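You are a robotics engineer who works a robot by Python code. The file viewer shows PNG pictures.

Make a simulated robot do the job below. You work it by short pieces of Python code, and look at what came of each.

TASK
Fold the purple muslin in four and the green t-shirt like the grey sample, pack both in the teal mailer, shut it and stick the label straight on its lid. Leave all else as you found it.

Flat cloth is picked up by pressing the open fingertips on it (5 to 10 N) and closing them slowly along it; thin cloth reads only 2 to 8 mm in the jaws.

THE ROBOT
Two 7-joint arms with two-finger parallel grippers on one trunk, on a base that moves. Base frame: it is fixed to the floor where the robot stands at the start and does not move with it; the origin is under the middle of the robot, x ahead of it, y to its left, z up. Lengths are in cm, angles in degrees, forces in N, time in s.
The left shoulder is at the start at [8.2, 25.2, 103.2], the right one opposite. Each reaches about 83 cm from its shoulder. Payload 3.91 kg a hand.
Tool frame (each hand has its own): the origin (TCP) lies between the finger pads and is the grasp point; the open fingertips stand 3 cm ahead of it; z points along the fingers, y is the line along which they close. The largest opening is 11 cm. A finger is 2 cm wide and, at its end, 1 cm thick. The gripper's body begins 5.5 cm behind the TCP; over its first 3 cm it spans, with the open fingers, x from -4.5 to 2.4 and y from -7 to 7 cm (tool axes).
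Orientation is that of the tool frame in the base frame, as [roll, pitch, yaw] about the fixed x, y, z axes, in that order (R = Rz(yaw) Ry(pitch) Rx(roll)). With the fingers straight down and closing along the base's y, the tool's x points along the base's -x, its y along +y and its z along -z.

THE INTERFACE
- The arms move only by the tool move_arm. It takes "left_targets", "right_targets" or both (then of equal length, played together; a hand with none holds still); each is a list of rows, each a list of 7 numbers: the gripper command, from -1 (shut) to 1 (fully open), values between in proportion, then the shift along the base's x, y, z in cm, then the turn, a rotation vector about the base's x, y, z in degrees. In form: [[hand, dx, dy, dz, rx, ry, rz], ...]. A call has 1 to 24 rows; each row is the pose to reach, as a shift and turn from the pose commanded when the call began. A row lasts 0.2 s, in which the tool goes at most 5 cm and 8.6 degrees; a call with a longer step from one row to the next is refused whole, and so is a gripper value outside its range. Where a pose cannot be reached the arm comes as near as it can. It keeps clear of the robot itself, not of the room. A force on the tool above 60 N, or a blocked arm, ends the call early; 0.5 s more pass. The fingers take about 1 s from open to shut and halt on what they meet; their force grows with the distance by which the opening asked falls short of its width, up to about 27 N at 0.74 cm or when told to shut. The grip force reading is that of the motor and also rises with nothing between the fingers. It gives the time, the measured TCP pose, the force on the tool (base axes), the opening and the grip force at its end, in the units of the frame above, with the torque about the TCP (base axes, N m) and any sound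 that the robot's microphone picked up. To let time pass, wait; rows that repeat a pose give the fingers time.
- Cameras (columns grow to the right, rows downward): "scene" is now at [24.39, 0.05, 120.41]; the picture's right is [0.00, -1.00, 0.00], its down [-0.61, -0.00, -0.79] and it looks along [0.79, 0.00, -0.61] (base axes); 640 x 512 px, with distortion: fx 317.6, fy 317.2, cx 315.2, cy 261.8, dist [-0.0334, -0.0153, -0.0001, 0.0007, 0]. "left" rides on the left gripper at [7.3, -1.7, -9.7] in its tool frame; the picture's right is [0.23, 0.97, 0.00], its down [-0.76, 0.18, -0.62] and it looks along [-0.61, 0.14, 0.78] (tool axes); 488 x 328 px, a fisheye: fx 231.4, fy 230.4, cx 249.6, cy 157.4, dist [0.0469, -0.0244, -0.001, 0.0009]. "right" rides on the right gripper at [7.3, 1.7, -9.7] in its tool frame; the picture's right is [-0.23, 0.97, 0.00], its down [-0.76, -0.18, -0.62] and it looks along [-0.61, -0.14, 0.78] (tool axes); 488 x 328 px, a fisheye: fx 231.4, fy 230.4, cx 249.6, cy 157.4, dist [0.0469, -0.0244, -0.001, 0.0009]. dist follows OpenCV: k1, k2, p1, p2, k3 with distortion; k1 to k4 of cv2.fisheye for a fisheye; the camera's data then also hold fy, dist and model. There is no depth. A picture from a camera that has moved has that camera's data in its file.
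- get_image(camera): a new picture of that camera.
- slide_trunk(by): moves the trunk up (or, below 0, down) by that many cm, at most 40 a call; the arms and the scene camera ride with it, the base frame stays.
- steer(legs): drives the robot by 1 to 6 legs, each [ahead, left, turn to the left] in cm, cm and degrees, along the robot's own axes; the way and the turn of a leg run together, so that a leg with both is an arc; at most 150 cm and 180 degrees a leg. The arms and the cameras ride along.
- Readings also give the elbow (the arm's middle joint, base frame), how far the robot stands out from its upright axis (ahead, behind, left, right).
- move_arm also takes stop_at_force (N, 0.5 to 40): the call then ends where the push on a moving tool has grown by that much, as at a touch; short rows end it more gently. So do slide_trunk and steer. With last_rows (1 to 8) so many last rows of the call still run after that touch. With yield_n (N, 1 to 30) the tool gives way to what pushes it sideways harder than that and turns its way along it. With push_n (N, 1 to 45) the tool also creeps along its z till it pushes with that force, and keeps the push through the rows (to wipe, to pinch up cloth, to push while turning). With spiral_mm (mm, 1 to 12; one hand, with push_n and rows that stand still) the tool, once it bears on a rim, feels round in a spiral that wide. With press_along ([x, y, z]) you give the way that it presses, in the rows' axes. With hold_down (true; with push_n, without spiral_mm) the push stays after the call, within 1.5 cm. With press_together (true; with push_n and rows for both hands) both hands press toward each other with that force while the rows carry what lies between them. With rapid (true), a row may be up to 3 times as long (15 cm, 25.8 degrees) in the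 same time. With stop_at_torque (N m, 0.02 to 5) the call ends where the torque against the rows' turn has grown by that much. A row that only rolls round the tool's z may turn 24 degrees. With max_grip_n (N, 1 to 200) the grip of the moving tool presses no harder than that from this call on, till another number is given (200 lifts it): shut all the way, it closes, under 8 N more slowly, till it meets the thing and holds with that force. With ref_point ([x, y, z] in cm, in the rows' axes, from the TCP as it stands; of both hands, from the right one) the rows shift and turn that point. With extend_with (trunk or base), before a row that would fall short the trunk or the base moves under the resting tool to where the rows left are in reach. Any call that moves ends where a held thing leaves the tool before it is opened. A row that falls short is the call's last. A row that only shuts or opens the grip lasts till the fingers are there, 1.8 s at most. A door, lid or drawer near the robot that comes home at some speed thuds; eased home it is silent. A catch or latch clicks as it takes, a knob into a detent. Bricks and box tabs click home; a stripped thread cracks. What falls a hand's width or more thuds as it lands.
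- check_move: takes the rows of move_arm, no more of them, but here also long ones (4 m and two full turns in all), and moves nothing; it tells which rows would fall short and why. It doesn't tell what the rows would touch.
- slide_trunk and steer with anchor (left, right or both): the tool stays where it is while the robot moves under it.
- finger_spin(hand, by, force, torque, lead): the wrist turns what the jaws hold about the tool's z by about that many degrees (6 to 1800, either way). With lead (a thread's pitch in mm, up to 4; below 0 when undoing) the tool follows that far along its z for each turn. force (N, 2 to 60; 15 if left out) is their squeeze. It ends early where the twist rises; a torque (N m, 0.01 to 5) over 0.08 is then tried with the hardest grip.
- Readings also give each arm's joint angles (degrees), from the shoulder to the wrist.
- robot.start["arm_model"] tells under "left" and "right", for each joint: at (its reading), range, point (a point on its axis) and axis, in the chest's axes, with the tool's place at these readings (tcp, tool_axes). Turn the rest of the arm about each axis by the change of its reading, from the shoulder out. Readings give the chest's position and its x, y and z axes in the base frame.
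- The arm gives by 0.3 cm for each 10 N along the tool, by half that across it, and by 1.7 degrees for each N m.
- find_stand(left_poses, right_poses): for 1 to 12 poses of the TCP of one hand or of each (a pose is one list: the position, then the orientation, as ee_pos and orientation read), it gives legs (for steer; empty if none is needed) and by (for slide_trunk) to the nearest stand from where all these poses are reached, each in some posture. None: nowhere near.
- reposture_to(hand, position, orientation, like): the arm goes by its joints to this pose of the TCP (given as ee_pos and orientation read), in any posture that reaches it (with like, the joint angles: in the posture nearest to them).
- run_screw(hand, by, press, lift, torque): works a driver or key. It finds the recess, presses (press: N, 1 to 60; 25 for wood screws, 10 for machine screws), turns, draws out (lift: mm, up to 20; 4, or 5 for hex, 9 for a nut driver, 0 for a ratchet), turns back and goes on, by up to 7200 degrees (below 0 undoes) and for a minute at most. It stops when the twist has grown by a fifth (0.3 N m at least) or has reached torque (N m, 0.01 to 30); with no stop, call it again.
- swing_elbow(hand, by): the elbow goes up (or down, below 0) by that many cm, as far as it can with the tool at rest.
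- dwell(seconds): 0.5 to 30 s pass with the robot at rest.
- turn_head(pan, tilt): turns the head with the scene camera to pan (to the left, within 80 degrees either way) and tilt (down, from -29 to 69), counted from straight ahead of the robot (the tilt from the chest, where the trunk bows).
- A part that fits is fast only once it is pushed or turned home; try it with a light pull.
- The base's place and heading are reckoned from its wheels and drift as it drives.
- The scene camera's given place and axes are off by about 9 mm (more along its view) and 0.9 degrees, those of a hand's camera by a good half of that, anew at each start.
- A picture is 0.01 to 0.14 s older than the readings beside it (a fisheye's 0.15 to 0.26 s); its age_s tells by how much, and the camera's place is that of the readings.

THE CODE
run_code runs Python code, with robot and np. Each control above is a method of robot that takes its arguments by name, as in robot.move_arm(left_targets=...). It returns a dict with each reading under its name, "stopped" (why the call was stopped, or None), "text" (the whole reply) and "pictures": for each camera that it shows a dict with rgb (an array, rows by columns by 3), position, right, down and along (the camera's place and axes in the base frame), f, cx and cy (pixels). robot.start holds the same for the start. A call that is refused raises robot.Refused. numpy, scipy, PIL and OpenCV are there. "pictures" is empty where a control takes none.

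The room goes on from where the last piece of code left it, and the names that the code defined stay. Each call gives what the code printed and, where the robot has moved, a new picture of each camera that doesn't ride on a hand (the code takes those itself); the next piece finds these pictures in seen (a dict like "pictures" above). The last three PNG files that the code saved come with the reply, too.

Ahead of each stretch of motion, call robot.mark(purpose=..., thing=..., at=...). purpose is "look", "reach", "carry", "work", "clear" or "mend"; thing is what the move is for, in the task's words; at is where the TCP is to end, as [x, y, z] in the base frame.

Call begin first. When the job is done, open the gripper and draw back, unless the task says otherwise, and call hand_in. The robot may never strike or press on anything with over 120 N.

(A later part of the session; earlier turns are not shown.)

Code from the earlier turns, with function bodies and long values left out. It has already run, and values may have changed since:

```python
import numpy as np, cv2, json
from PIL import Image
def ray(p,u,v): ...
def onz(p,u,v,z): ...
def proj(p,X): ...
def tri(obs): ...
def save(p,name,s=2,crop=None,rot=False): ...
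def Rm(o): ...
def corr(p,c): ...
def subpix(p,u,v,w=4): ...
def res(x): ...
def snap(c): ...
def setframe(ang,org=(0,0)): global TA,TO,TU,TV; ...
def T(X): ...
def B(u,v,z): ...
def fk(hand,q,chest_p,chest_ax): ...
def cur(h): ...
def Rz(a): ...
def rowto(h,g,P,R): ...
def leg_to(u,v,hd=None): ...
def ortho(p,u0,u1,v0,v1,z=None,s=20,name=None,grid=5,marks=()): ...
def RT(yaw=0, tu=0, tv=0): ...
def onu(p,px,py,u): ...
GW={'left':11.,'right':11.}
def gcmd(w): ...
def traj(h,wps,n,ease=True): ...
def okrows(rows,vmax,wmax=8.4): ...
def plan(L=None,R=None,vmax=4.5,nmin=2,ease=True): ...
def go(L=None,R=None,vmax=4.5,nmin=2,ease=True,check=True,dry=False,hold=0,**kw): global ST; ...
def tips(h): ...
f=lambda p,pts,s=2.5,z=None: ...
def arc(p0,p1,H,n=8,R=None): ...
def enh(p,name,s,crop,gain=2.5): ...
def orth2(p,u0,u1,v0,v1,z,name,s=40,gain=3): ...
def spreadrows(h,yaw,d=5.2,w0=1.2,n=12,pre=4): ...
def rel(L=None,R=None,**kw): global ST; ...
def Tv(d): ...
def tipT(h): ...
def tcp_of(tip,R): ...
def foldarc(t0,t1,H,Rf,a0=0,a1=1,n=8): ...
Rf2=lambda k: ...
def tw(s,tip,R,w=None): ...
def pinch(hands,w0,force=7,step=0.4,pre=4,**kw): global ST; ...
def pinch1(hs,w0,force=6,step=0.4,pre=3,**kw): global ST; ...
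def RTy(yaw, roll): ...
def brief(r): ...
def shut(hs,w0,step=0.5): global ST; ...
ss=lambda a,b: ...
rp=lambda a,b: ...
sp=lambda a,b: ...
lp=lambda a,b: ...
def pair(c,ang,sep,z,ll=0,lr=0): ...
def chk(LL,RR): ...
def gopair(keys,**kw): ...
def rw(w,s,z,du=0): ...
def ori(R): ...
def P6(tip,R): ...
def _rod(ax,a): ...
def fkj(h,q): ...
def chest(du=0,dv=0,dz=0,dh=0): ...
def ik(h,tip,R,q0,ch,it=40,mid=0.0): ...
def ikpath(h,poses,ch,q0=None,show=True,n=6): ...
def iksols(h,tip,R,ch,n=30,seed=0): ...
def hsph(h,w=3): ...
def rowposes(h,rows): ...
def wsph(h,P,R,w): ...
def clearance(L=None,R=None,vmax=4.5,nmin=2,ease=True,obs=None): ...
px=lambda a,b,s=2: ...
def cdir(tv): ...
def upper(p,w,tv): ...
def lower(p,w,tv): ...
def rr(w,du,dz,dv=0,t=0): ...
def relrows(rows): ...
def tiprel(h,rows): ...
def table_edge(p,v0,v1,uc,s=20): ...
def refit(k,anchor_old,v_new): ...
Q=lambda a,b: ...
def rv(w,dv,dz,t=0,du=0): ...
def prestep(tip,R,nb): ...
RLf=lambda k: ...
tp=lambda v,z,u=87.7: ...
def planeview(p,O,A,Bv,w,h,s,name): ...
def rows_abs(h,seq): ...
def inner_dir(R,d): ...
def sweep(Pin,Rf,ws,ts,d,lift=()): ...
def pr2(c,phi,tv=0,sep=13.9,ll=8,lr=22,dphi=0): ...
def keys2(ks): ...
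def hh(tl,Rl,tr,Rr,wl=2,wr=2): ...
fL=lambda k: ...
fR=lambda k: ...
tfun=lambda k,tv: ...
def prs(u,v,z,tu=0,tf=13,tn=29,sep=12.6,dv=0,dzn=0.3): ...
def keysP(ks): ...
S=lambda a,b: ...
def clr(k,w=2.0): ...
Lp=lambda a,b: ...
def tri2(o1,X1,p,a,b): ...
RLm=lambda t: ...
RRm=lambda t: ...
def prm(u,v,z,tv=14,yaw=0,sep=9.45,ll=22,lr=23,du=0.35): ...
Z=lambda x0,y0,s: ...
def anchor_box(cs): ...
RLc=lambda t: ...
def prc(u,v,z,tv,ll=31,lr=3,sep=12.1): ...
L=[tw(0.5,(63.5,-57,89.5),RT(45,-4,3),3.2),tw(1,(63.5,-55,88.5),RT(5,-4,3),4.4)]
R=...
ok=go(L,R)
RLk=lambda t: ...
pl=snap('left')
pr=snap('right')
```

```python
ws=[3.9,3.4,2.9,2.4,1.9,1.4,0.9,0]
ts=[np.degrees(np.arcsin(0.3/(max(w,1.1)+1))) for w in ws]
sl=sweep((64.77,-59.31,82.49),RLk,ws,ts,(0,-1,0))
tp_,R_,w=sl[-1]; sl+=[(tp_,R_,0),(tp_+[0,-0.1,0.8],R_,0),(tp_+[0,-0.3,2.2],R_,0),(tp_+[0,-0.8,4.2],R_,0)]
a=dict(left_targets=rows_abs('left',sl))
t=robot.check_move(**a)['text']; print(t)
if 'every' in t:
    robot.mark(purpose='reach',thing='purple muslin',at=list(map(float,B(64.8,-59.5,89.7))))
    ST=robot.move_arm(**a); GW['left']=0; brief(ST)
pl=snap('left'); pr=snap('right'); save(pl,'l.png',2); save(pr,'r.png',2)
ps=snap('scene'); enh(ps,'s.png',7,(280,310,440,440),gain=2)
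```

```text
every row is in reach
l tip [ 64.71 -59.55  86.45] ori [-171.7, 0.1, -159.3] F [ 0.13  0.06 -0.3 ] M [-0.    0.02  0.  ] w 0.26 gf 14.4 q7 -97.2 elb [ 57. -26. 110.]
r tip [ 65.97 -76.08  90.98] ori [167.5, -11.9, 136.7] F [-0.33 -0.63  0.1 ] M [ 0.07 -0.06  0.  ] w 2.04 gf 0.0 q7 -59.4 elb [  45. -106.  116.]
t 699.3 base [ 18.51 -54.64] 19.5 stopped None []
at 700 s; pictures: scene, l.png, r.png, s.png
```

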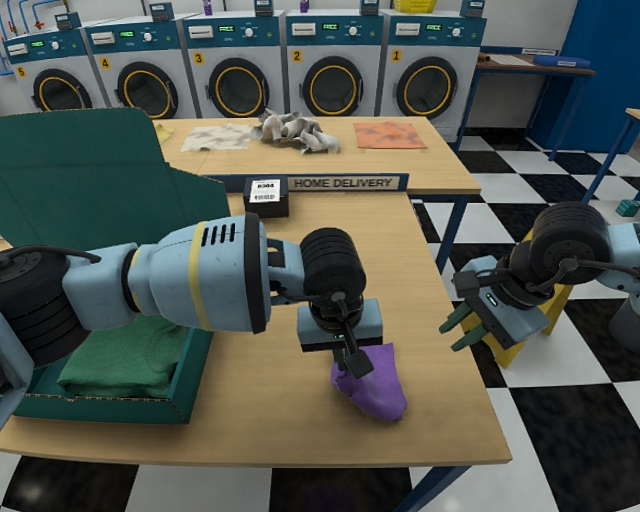

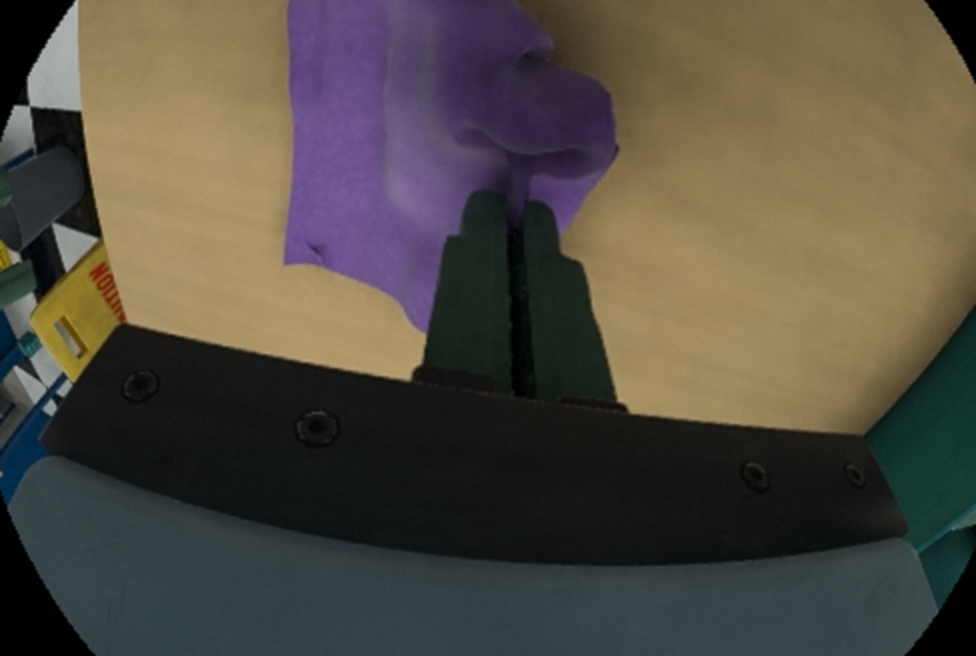

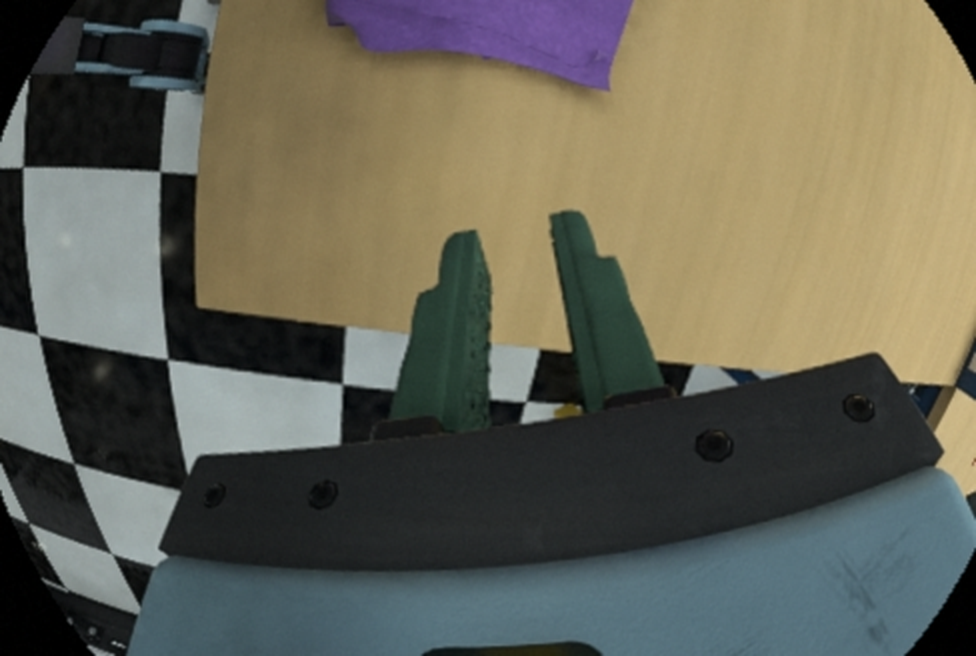

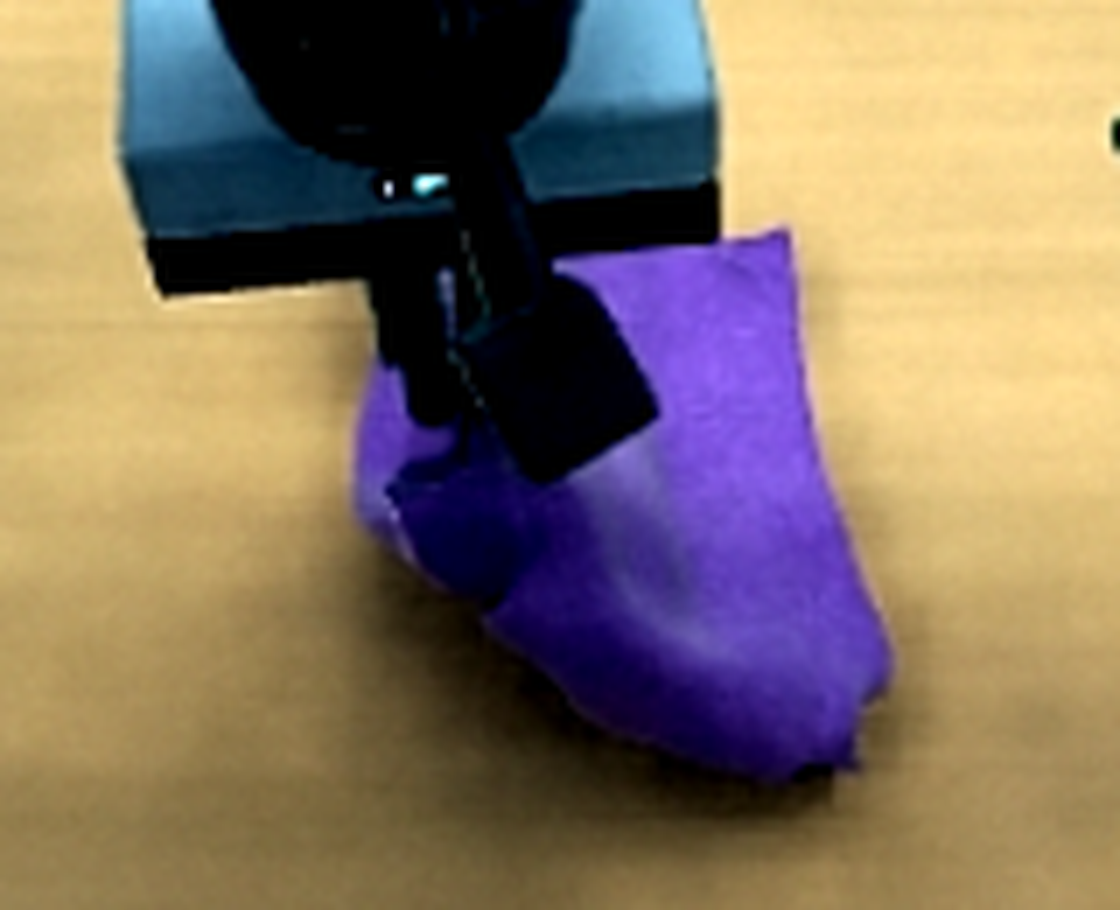

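```python
for z in(82.4,84,85.5):
    print(z,np.round(f(pl,[(618,150),(600,185),(565,232),(428,330)],2,z=z),1).tolist())
    print('  scene',np.round([T(onz(ps,280+a/7,310+b/7,z)) for a,b in[(353,510),(358,420),(378,360),(390,490),(490,612)]],1).tolist())
enh(pl,'l.png',5,(170,0,350,180),gain=2.5)
```

```text
82.4 [[62.5, -56.5, 82.4], [64.0, -56.6, 82.4], [66.2, -57.2, 82.4], [73.0, -61.6, 82.4]]
  scene [[63.4, -57.2, 82.4], [65.7, -57.4, 82.4], [67.4, -58.0, 82.4], [63.9, -58.1, 82.4], [60.9, -60.3, 82.4]]
84 [[62.1, -56.8, 84.0], [63.5, -56.9, 84.0], [65.5, -57.5, 84.0], [71.5, -61.4, 84.0]]
  scene [[62.6, -57.1, 84.0], [64.9, -57.3, 84.0], [66.4, -57.9, 84.0], [63.1, -58.0, 84.0], [60.2, -60.1, 84.0]]
85.5 [[61.8, -57.1, 85.5], [63.0, -57.2, 85.5], [64.8, -57.7, 85.5], [70.2, -61.2, 85.5]]
  scene [[61.9, -57.1, 85.5], [64.0, -57.3, 85.5], [65.6, -57.8, 85.5], [62.3, -57.9, 85.5], [59.5, -59.9, 85.5]]
at 700 s; pictures: l.png
```

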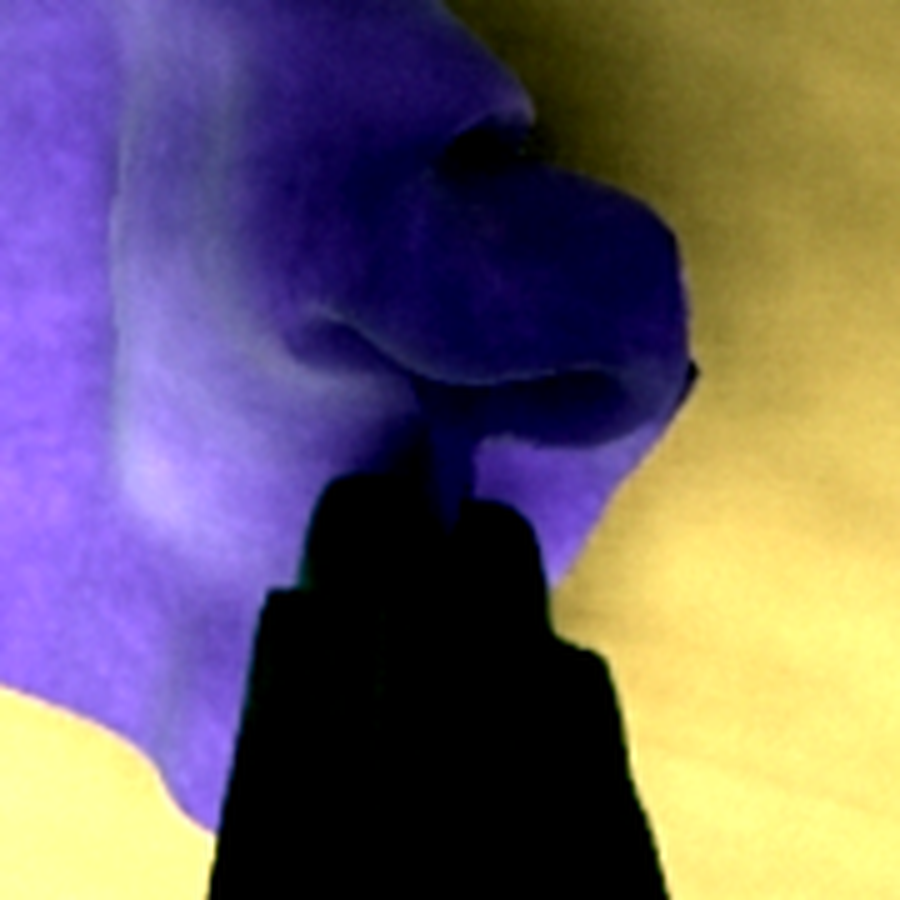

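```python
robot.mark(purpose='mend',thing='purple muslin',at=list(map(float,B(64.7,-62.5,91))))
go([tw(1,(64.5,-62.5,88.2),RLk(6))],None,vmax=1.2)
pl=snap('left'); save(pl,'l0.png',2); orth2(pl,54,78,-72,-50,82.5,'l.png',s=36,gain=2.0)
ps=snap('scene'); enh(ps,'s.png',7,(280,310,440,440),gain=2)
```

```text
rows 4
l tip [ 64.53 -62.53  88.19] ori [-174.3, 0.0, -159.7] F [ 0.13  0.06 -0.4 ] M [0.01 0.03 0.01] w 0.26 gf 13.8 q7 -96.7 elb [ 58. -30. 111.]
r tip [ 65.97 -76.06  90.97] ori [167.5, -11.9, 136.7] F [-0.33 -0.63  0.1 ] M [ 0.07 -0.06  0.01] w 2.04 gf 0.2 q7 -59.4 elb [  45. -106.  116.]
t 700.8 base [ 18.51 -54.64] 19.5 stopped None []
at 701 s; pictures: scene, l0.png, l.png, s.png
```

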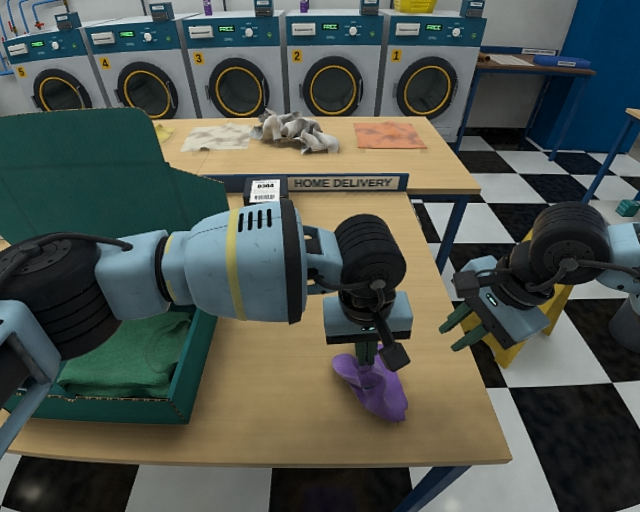

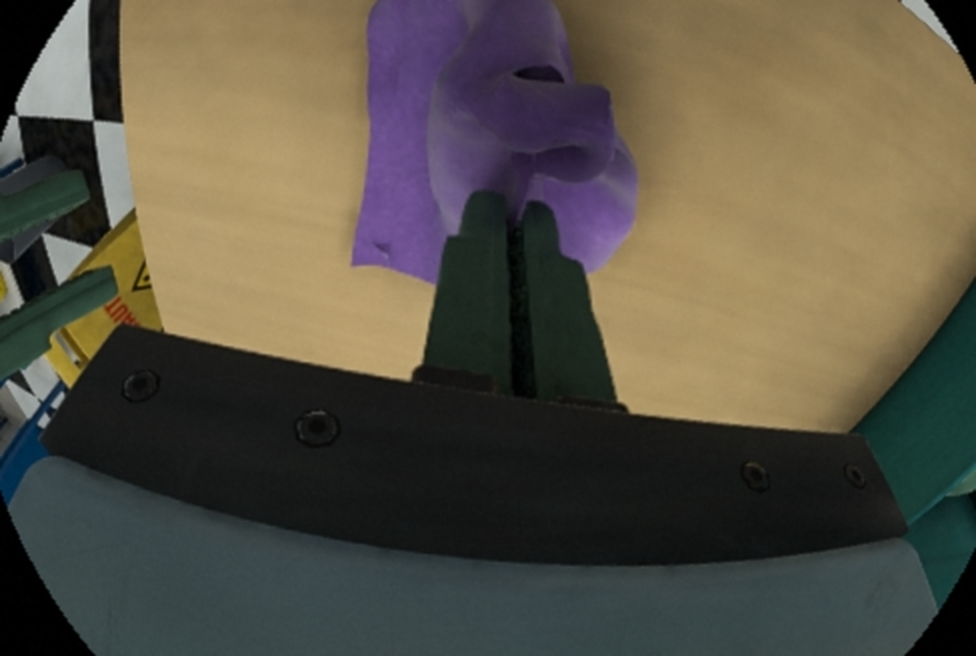

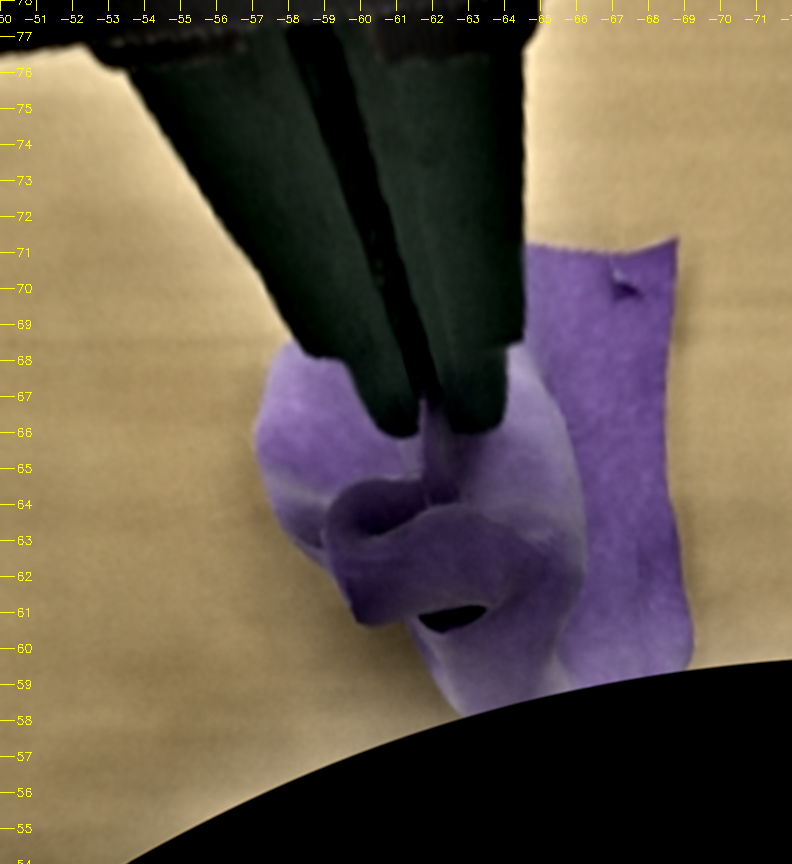

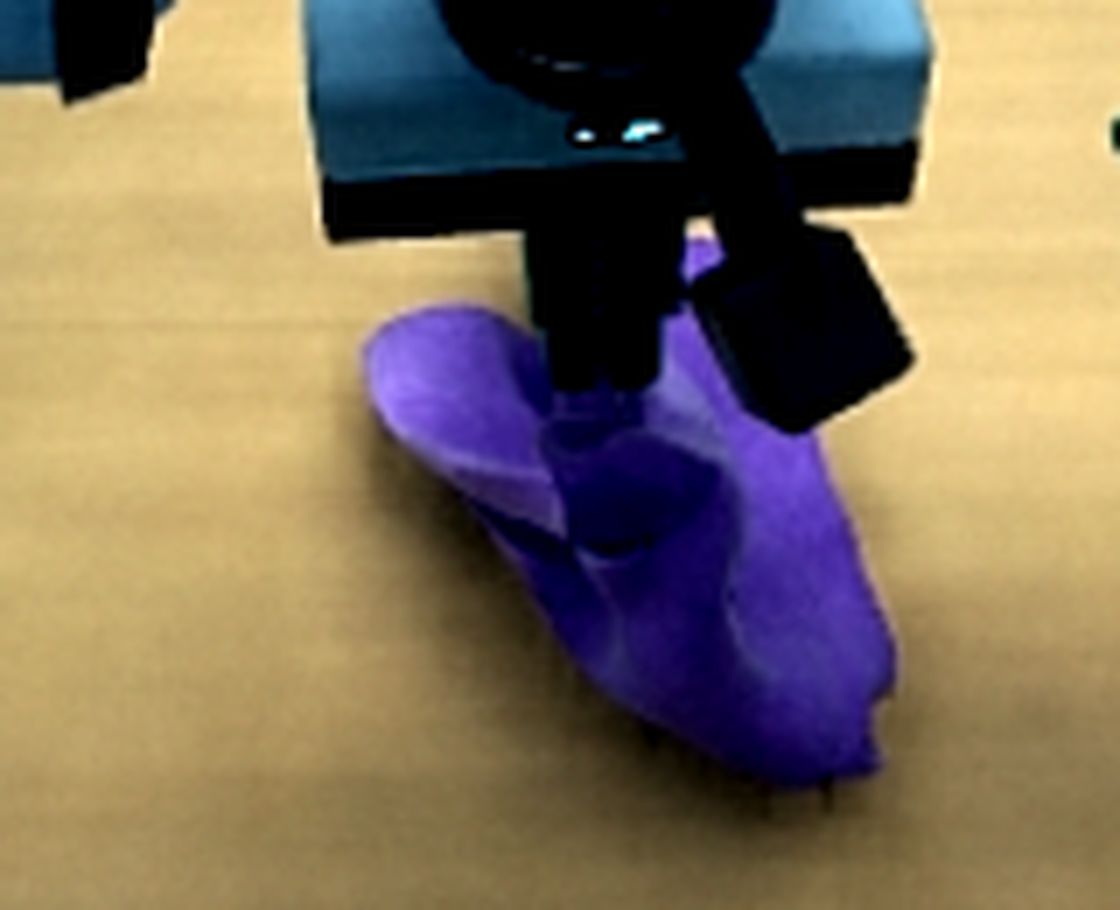

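```python
robot.mark(purpose='mend',thing='purple muslin',at=list(map(float,B(64.7,-57.8,86))))
go([tw(0.5,(64.6,-60.2,86.2),RLk(8)),tw(1,(64.7,-58.7,83.4),RLk(8))],None,vmax=1.5)
go([tw(0.4,(64.7,-58.2,83.5),RLk(5),2.6),tw(1,(64.6,-57.75,83.5),RLk(2.4),5.6)],None,vmax=1.5,nmin=6)
pl=snap('left'); save(pl,'l0.png',2); orth2(pl,54,78,-72,-50,82.7,'l.png',s=36,gain=2.0)
ps=snap('scene'); enh(ps,'s.png',7,(280,310,440,440),gain=2)
print([T(x).round(2) for x in tips('left')])
```

```text
rows 6
l tip [ 64.68 -58.66  83.47] ori [-172.1, -0.4, -159.5] F [ 0.16 -0.16 -0.1 ] M [0.02 0.03 0.  ] w 0.26 gf 14.3 q7 -98.5 elb [ 57. -26. 108.]
r tip [ 65.97 -76.07  90.98] ori [167.5, -11.9, 136.7] F [-0.33 -0.63  0.2 ] M [ 0.09 -0.05  0.  ] w 2.04 gf 0.2 q7 -59.4 elb [  45. -106.  116.]
t 702.5 base [ 18.51 -54.64] 19.5 stopped None []
rows 6
l tip [ 64.66 -57.76  83.45] ori [-177.4, 0.1, -159.6] F [0.22 0.03 0.  ] M [ 0.01  0.03 -0.01] w 5.59 gf 0.1 q7 -97.6 elb [ 57. -27. 109.]
r tip [ 65.97 -76.06  90.97] ori [167.5, -11.9, 136.7] F [-0.2  -0.57  0.3 ] M [ 0.05 -0.04  0.01] w 2.04 gf 0.0 q7 -59.4 elb [  45. -106.  116.]
t 704.0 base [ 18.51 -54.64] 19.5 stopped None []
[array([ 63.7 , -60.56,  83.58]), array([ 65.7 , -60.53,  83.58]), array([ 63.62, -54.98,  83.32]), array([ 65.62, -54.95,  83.33])]
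at 704 s; pictures: scene, l0.png, l.png, s.png
```

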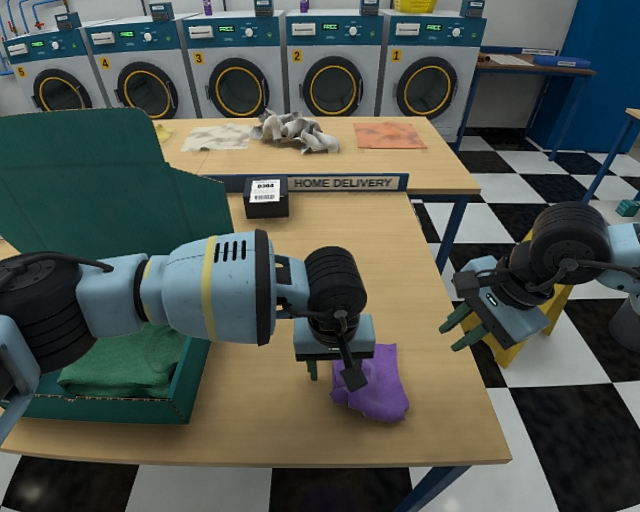

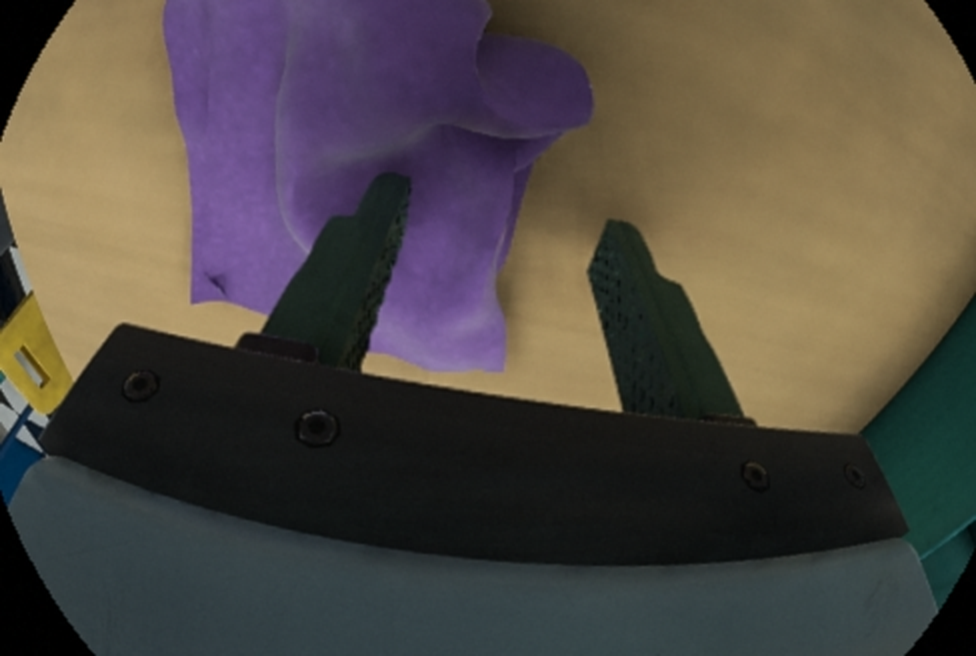

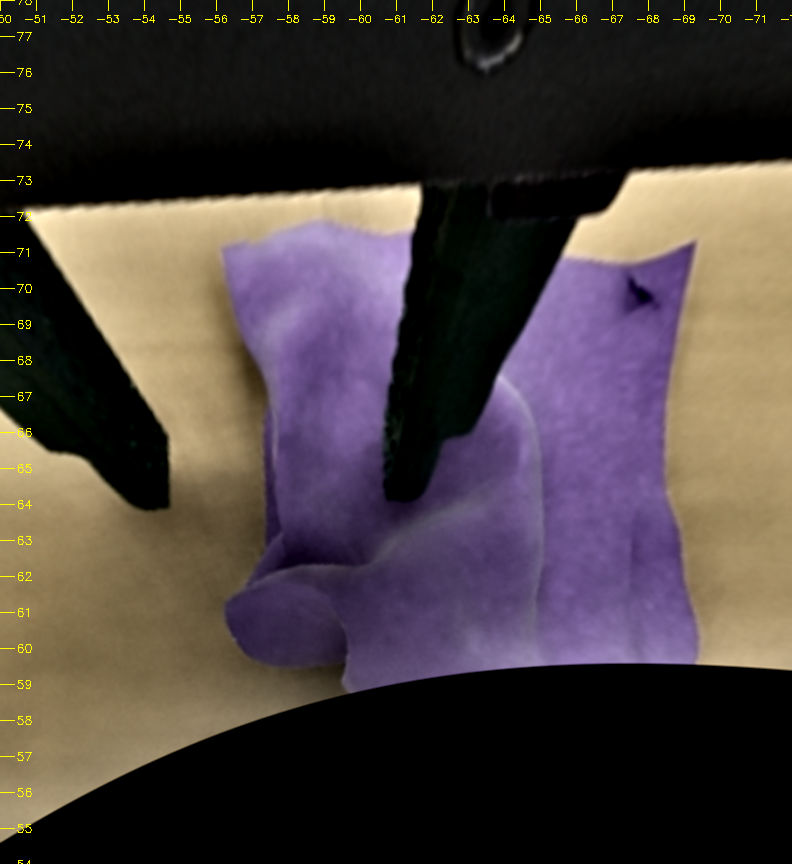

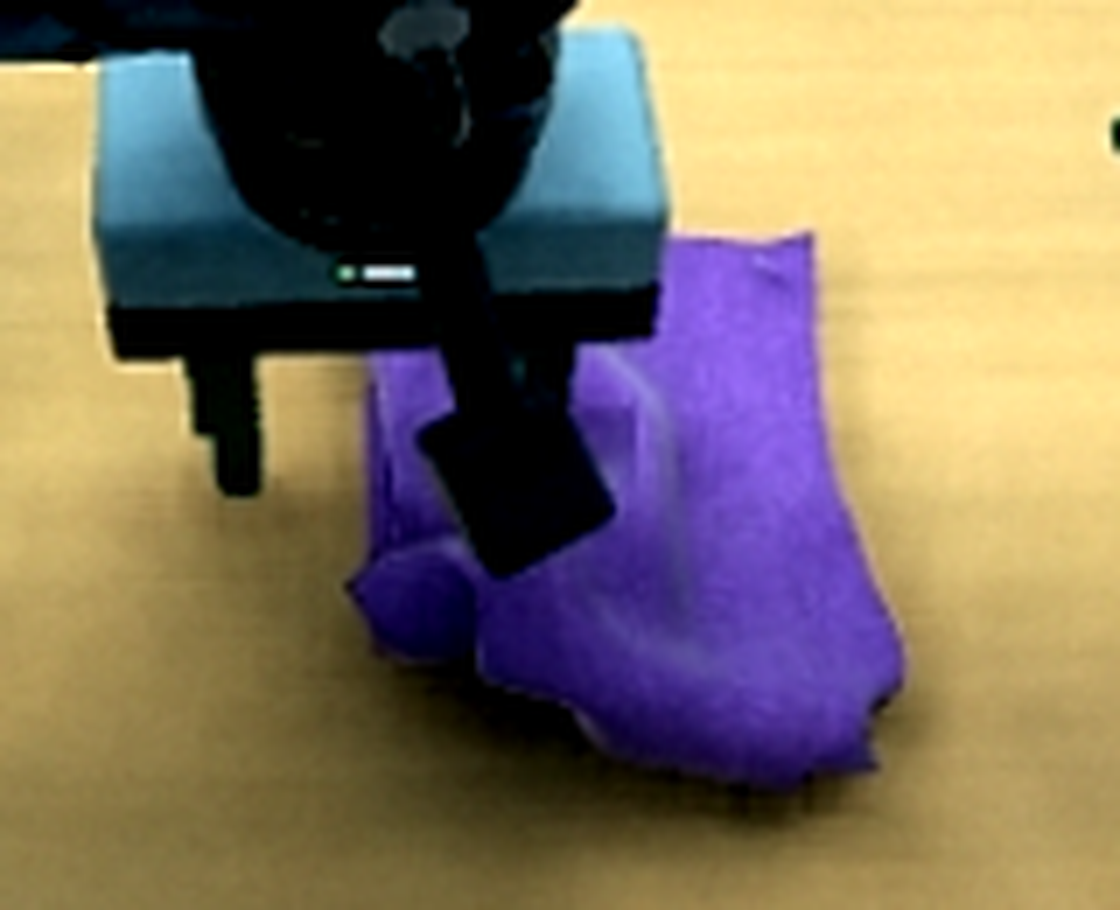

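```python
go([tw(0.5,(64.2,-58.6,83.7),RLk(2.6),4.6),tw(1,(64.1,-58.7,82.75),RLk(2.6),4.6)],None,vmax=1.0,nmin=4)
rel(L=[(4.6,0,0,0)]*5,push_n=4.5,press_along=[0,0,-1])
print([T(x).round(2) for x in tips('left')])
pl=snap('left'); save(pl,'l.png',2)
```

```text
rows 4
l tip [ 64.06 -58.72  82.8 ] ori [-177.4, 0.1, -159.5] F [0.13 0.06 0.6 ] M [-0.    0.02  0.  ] w 4.59 gf 0.0 q7 -96.5 elb [ 57. -28. 109.]
r tip [ 65.97 -76.05  90.98] ori [167.5, -11.9, 136.7] F [-0.2  -0.57  0.3 ] M [ 0.07 -0.05  0.01] w 2.04 gf 0.2 q7 -59.4 elb [  45. -106.  116.]
t 705.3 base [ 18.51 -54.64] 19.5 stopped None []
l tip [ 64.05 -58.73  82.48] ori [-177.3, 0.1, -159.6] F [0.17 0.47 3.5 ] M [-0.04  0.01  0.01] w 4.59 gf 0.0 q7 -96.6 elb [ 57. -28. 109.]
r tip [ 65.96 -76.05  90.98] ori [167.5, -11.9, 136.7] F [-0.26 -0.44  0.4 ] M [ 0.05 -0.04  0.01] w 2.04 gf 0.1 q7 -59.4 elb [  45. -106.  116.]
t 706.6 base [ 18.51 -54.64] 19.5 stopped None []
[array([ 63.08, -61.04,  82.59]), array([ 65.08, -61.01,  82.59]), array([ 63.02, -56.46,  82.37]), array([ 65.02, -56.43,  82.38])]
at 707 s; pictures: scene, l.png
```

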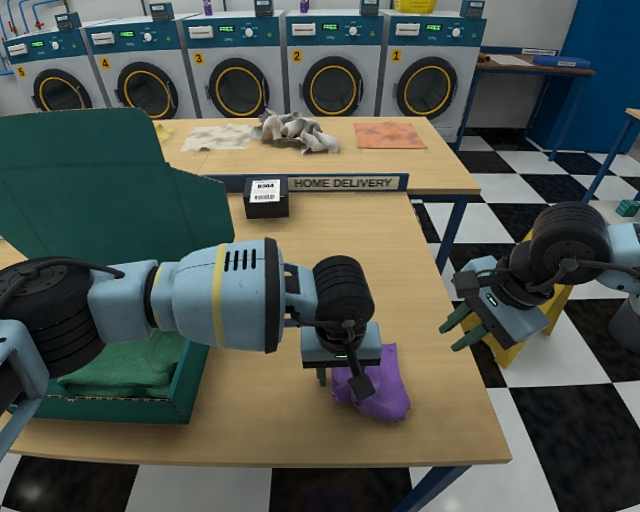

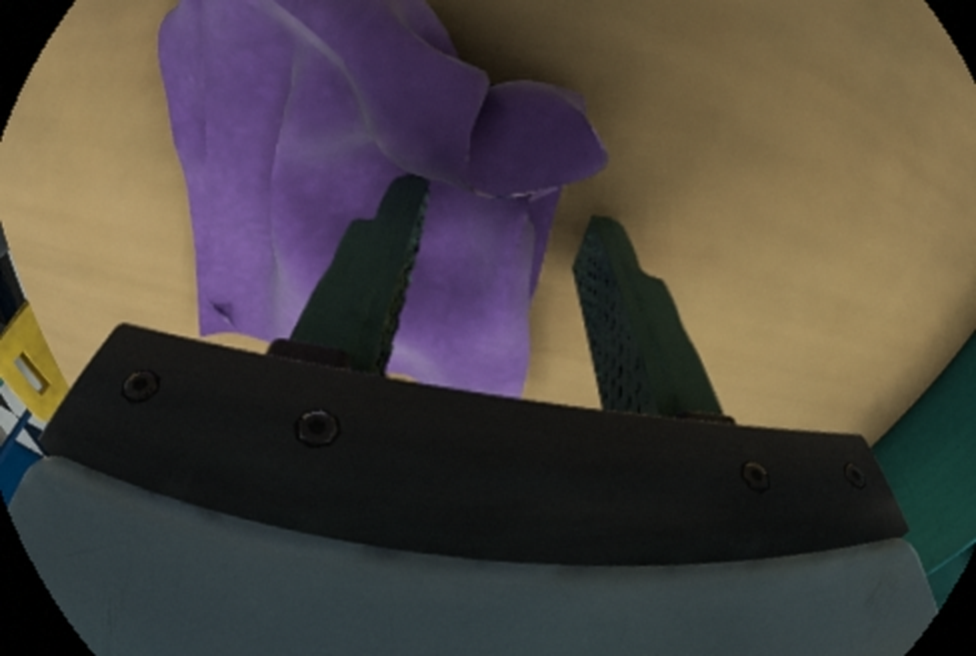

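```python
ws=[4.1,3.6,3.1,2.6,2.1,1.6,1.0,0]
ts=[np.degrees(np.arcsin(0.4/(max(w,1.1)+1))) for w in ws]
sl=sweep((64.08,-61.02,82.47),RLk,ws,ts,(0,-1,0))
tp_,R_,w=sl[-1]; sl+=[(tp_,R_,0),(tp_+[0,-0.1,0.8],R_,0),(tp_+[0,-0.3,2.2],R_,0),(tp_+[0,-0.8,4.2],R_,0)]
a=dict(left_targets=rows_abs('left',sl))
t=robot.check_move(**a)['text']; print(t)
if 'every' in t:
    robot.mark(purpose='reach',thing='purple muslin',at=list(map(float,B(64.1,-61.3,89.7))))
    ST=robot.move_arm(**a); GW['left']=0; brief(ST)
pl=snap('left'); pr=snap('right'); save(pl,'l.png',2); save(pr,'r.png',2)
ps=snap('scene'); enh(ps,'s.png',7,(280,310,440,440),gain=2)
```

```text
every row is in reach
l tip [ 64.11 -61.22  86.48] ori [-169.0, 0.2, -159.3] F [ 0.26  0.12 -0.4 ] M [-0.01  0.03 -0.01] w 0.33 gf 26.8 q7 -96.0 elb [ 57. -27. 109.]
r tip [ 65.97 -76.07  90.98] ori [167.5, -11.9, 136.7] F [-0.1  -0.28  0.3 ] M [ 0.02 -0.02  0.01] w 2.04 gf 0.0 q7 -59.4 elb [  45. -106.  116.]
t 710.4 base [ 18.51 -54.64] 19.5 stopped None []
at 710 s; pictures: scene, l.png, r.png, s.png
```

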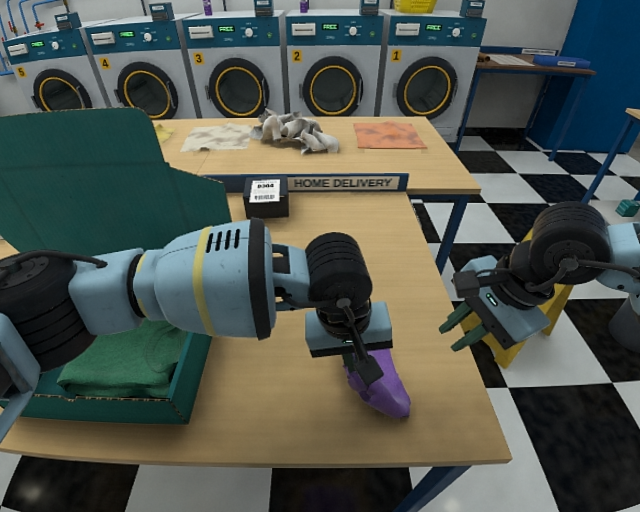

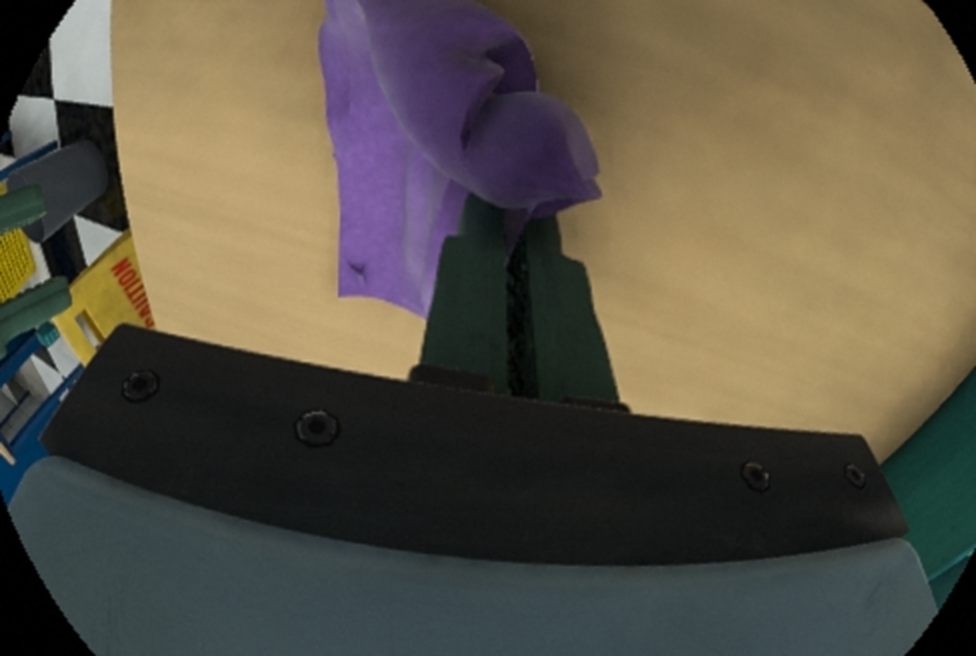

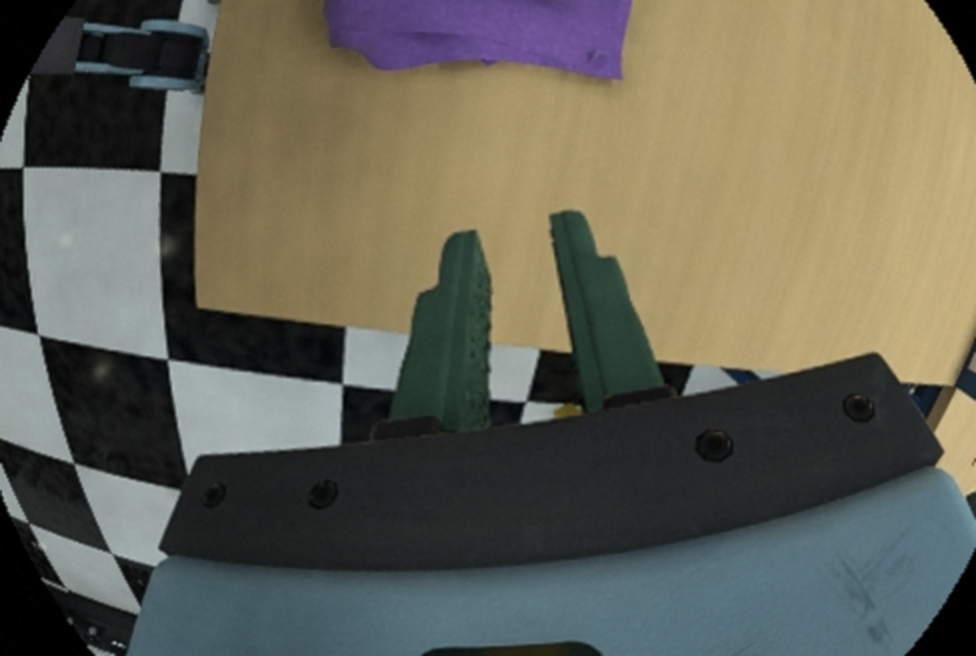

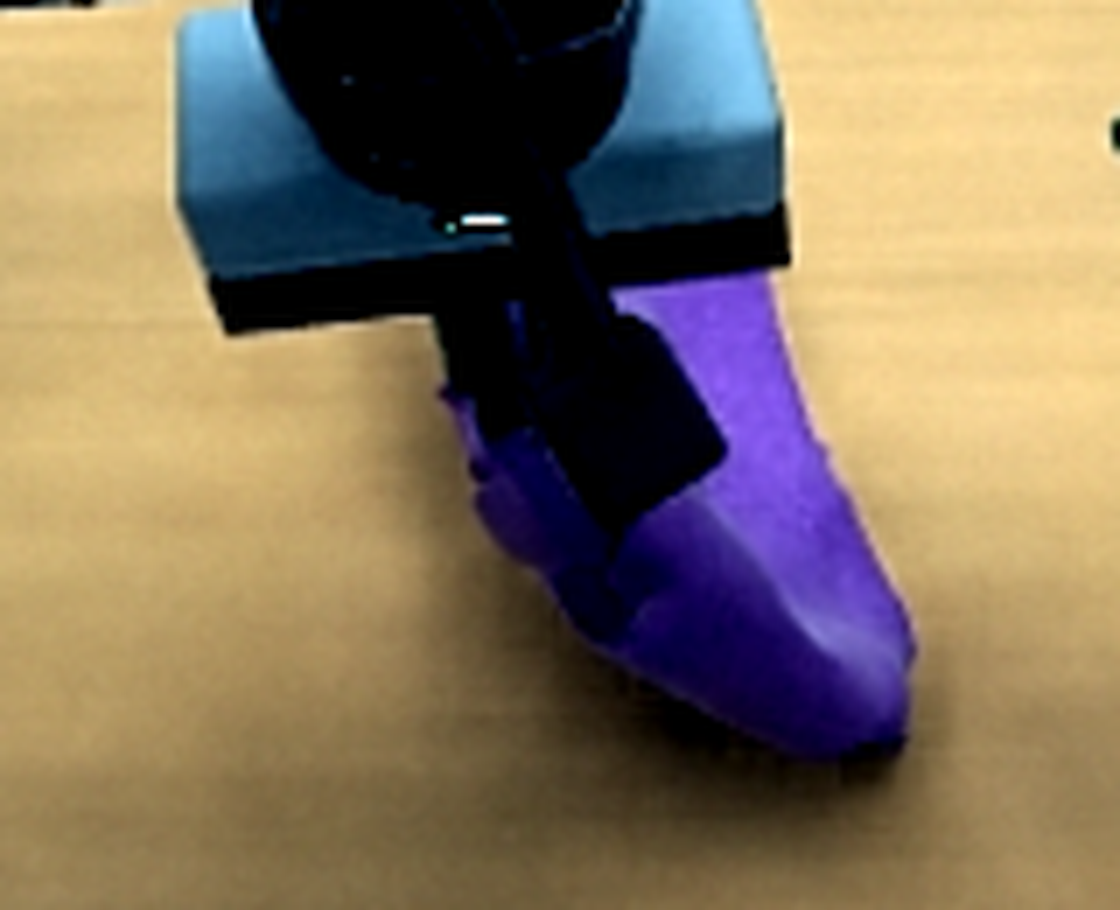

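```python
L=[tw(0.4,(64,-61.5,93),RT(8,-5,0)),tw(1,(64,-58,103),RT(60,0,0))]
R=[tw(1,(60,-82,99),RT(-65,16,6),2.0)]
clearance(L,R)
robot.mark(purpose='carry',thing='purple muslin',at=list(map(float,B(64,-58,106))))
go(L,R,vmax=3)
ps=snap('scene'); enh(ps,'s.png',9,(280,215,400,345),gain=2.0); pl=snap('left'); pr=snap('right'); save(pl,'l.png',2); save(pr,'r.png',2)
```

```text
n 16 hand-hand [6. 6. 6. 6. 6. 6. 6. 6. 6. 6. 6. 7. 7. 8. 8. 9.] {}
rows 16
l tip [ 63.93 -58.02 102.96] ori [-179.9, -0.3, -100.3] F [ 0.09 -0.03 -0.6 ] M [ 0.03  0.01 -0.04] w 0.33 gf 27.0 q7 -36.4 elb [ 58. -28. 120.]
r tip [ 60.   -82.    99.01] ori [167.4, -12.0, 136.7] F [ 0.4  -0.36  0.2 ] M [0.05 0.05 0.04] w 2.04 gf 0.1 q7 -63.4 elb [  37. -111.  118.]
t 713.8 base [ 18.51 -54.64] 19.5 stopped None []
at 714 s; pictures: scene, s.png, l.png, r.png
```

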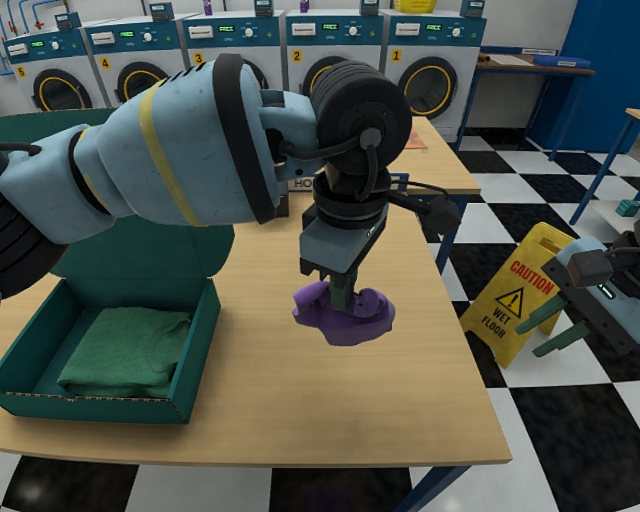

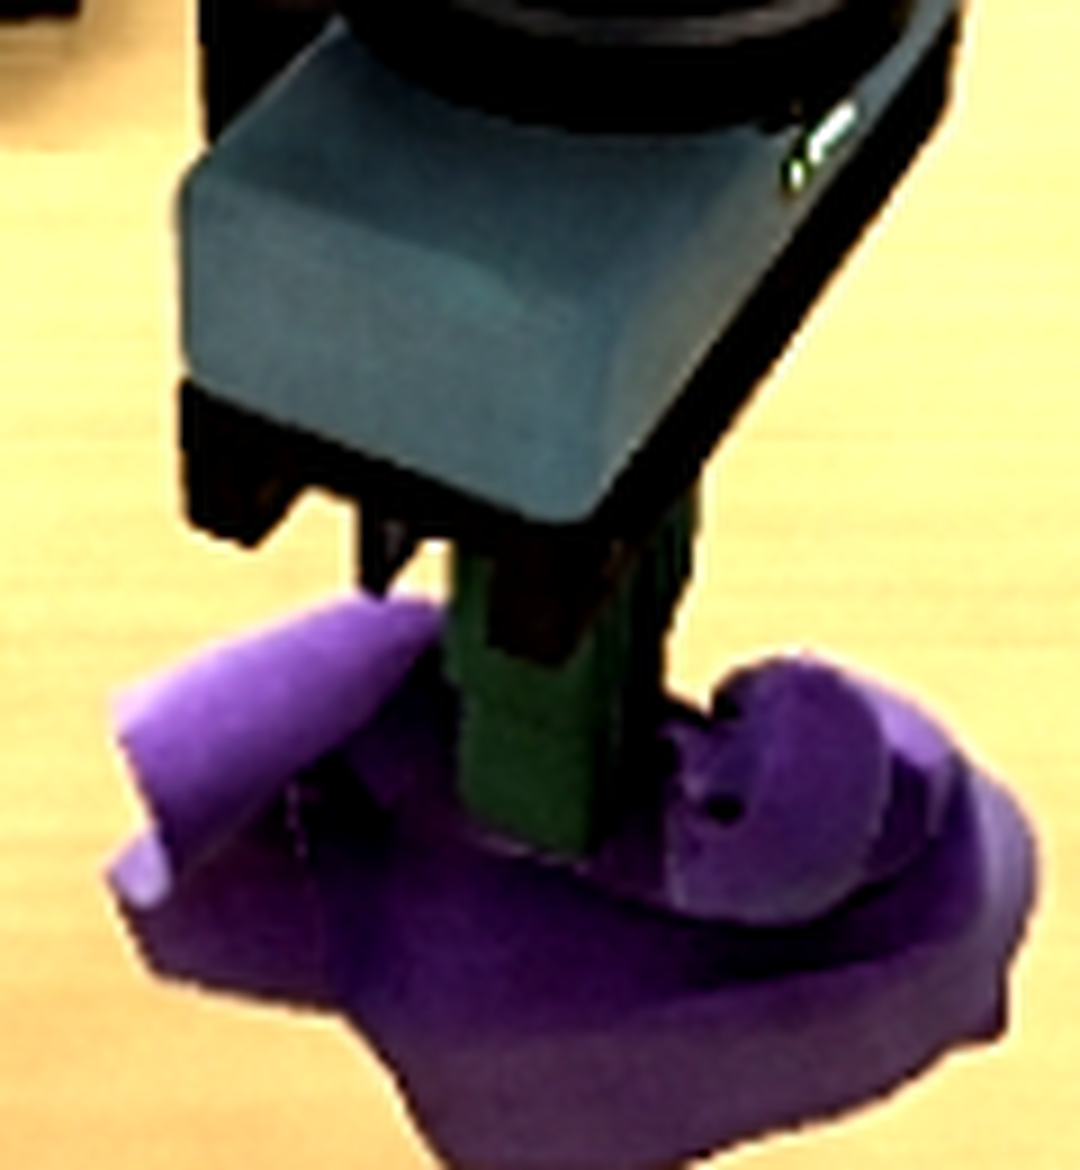

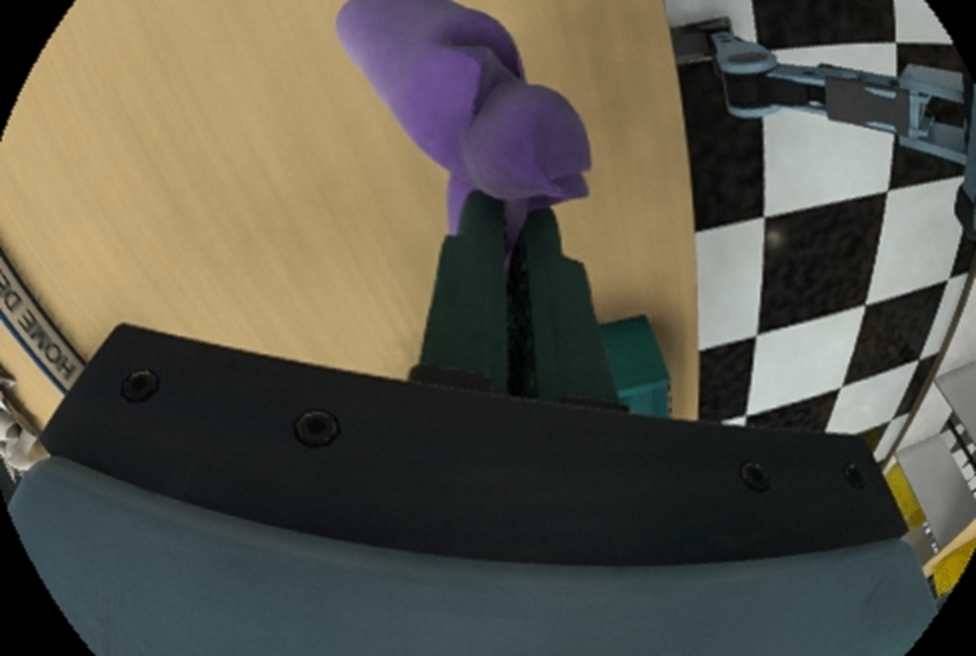

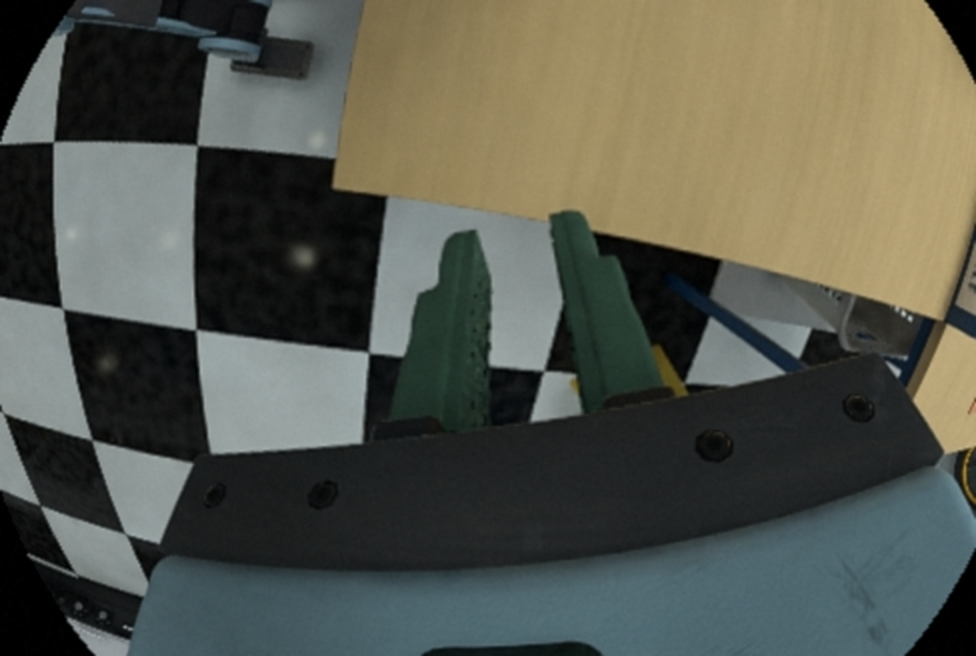

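```python
def avgsnap(c,n=4):
    P=[snap(c) for _ in range(n)]; p=P[0]; p['rgb']=np.mean([q['rgb'].astype(float) for q in P],0).round().astype(np.uint8); return p
ps=avgsnap('scene',6)
def gam(p,name,s,crop,g=0.55):
    im=p['rgb'][crop[1]:crop[3],crop[0]:crop[2]].astype(float)/255
    im=(np.clip(im*1.2,0,1)**g*255).astype(np.uint8)
    im=cv2.resize(im,None,fx=s,fy=s,interpolation=cv2.INTER_CUBIC)
    bl=cv2.GaussianBlur(im,(0,0),s*2.0); im=np.clip(im.astype(float)+1.5*(im.astype(float)-bl),0,255).astype(np.uint8)
    Image.fromarray(im).save(name)
gam(ps,'s.png',10,(285,270,405,355))
```

```text
at 714 s; pictures: s.png
```

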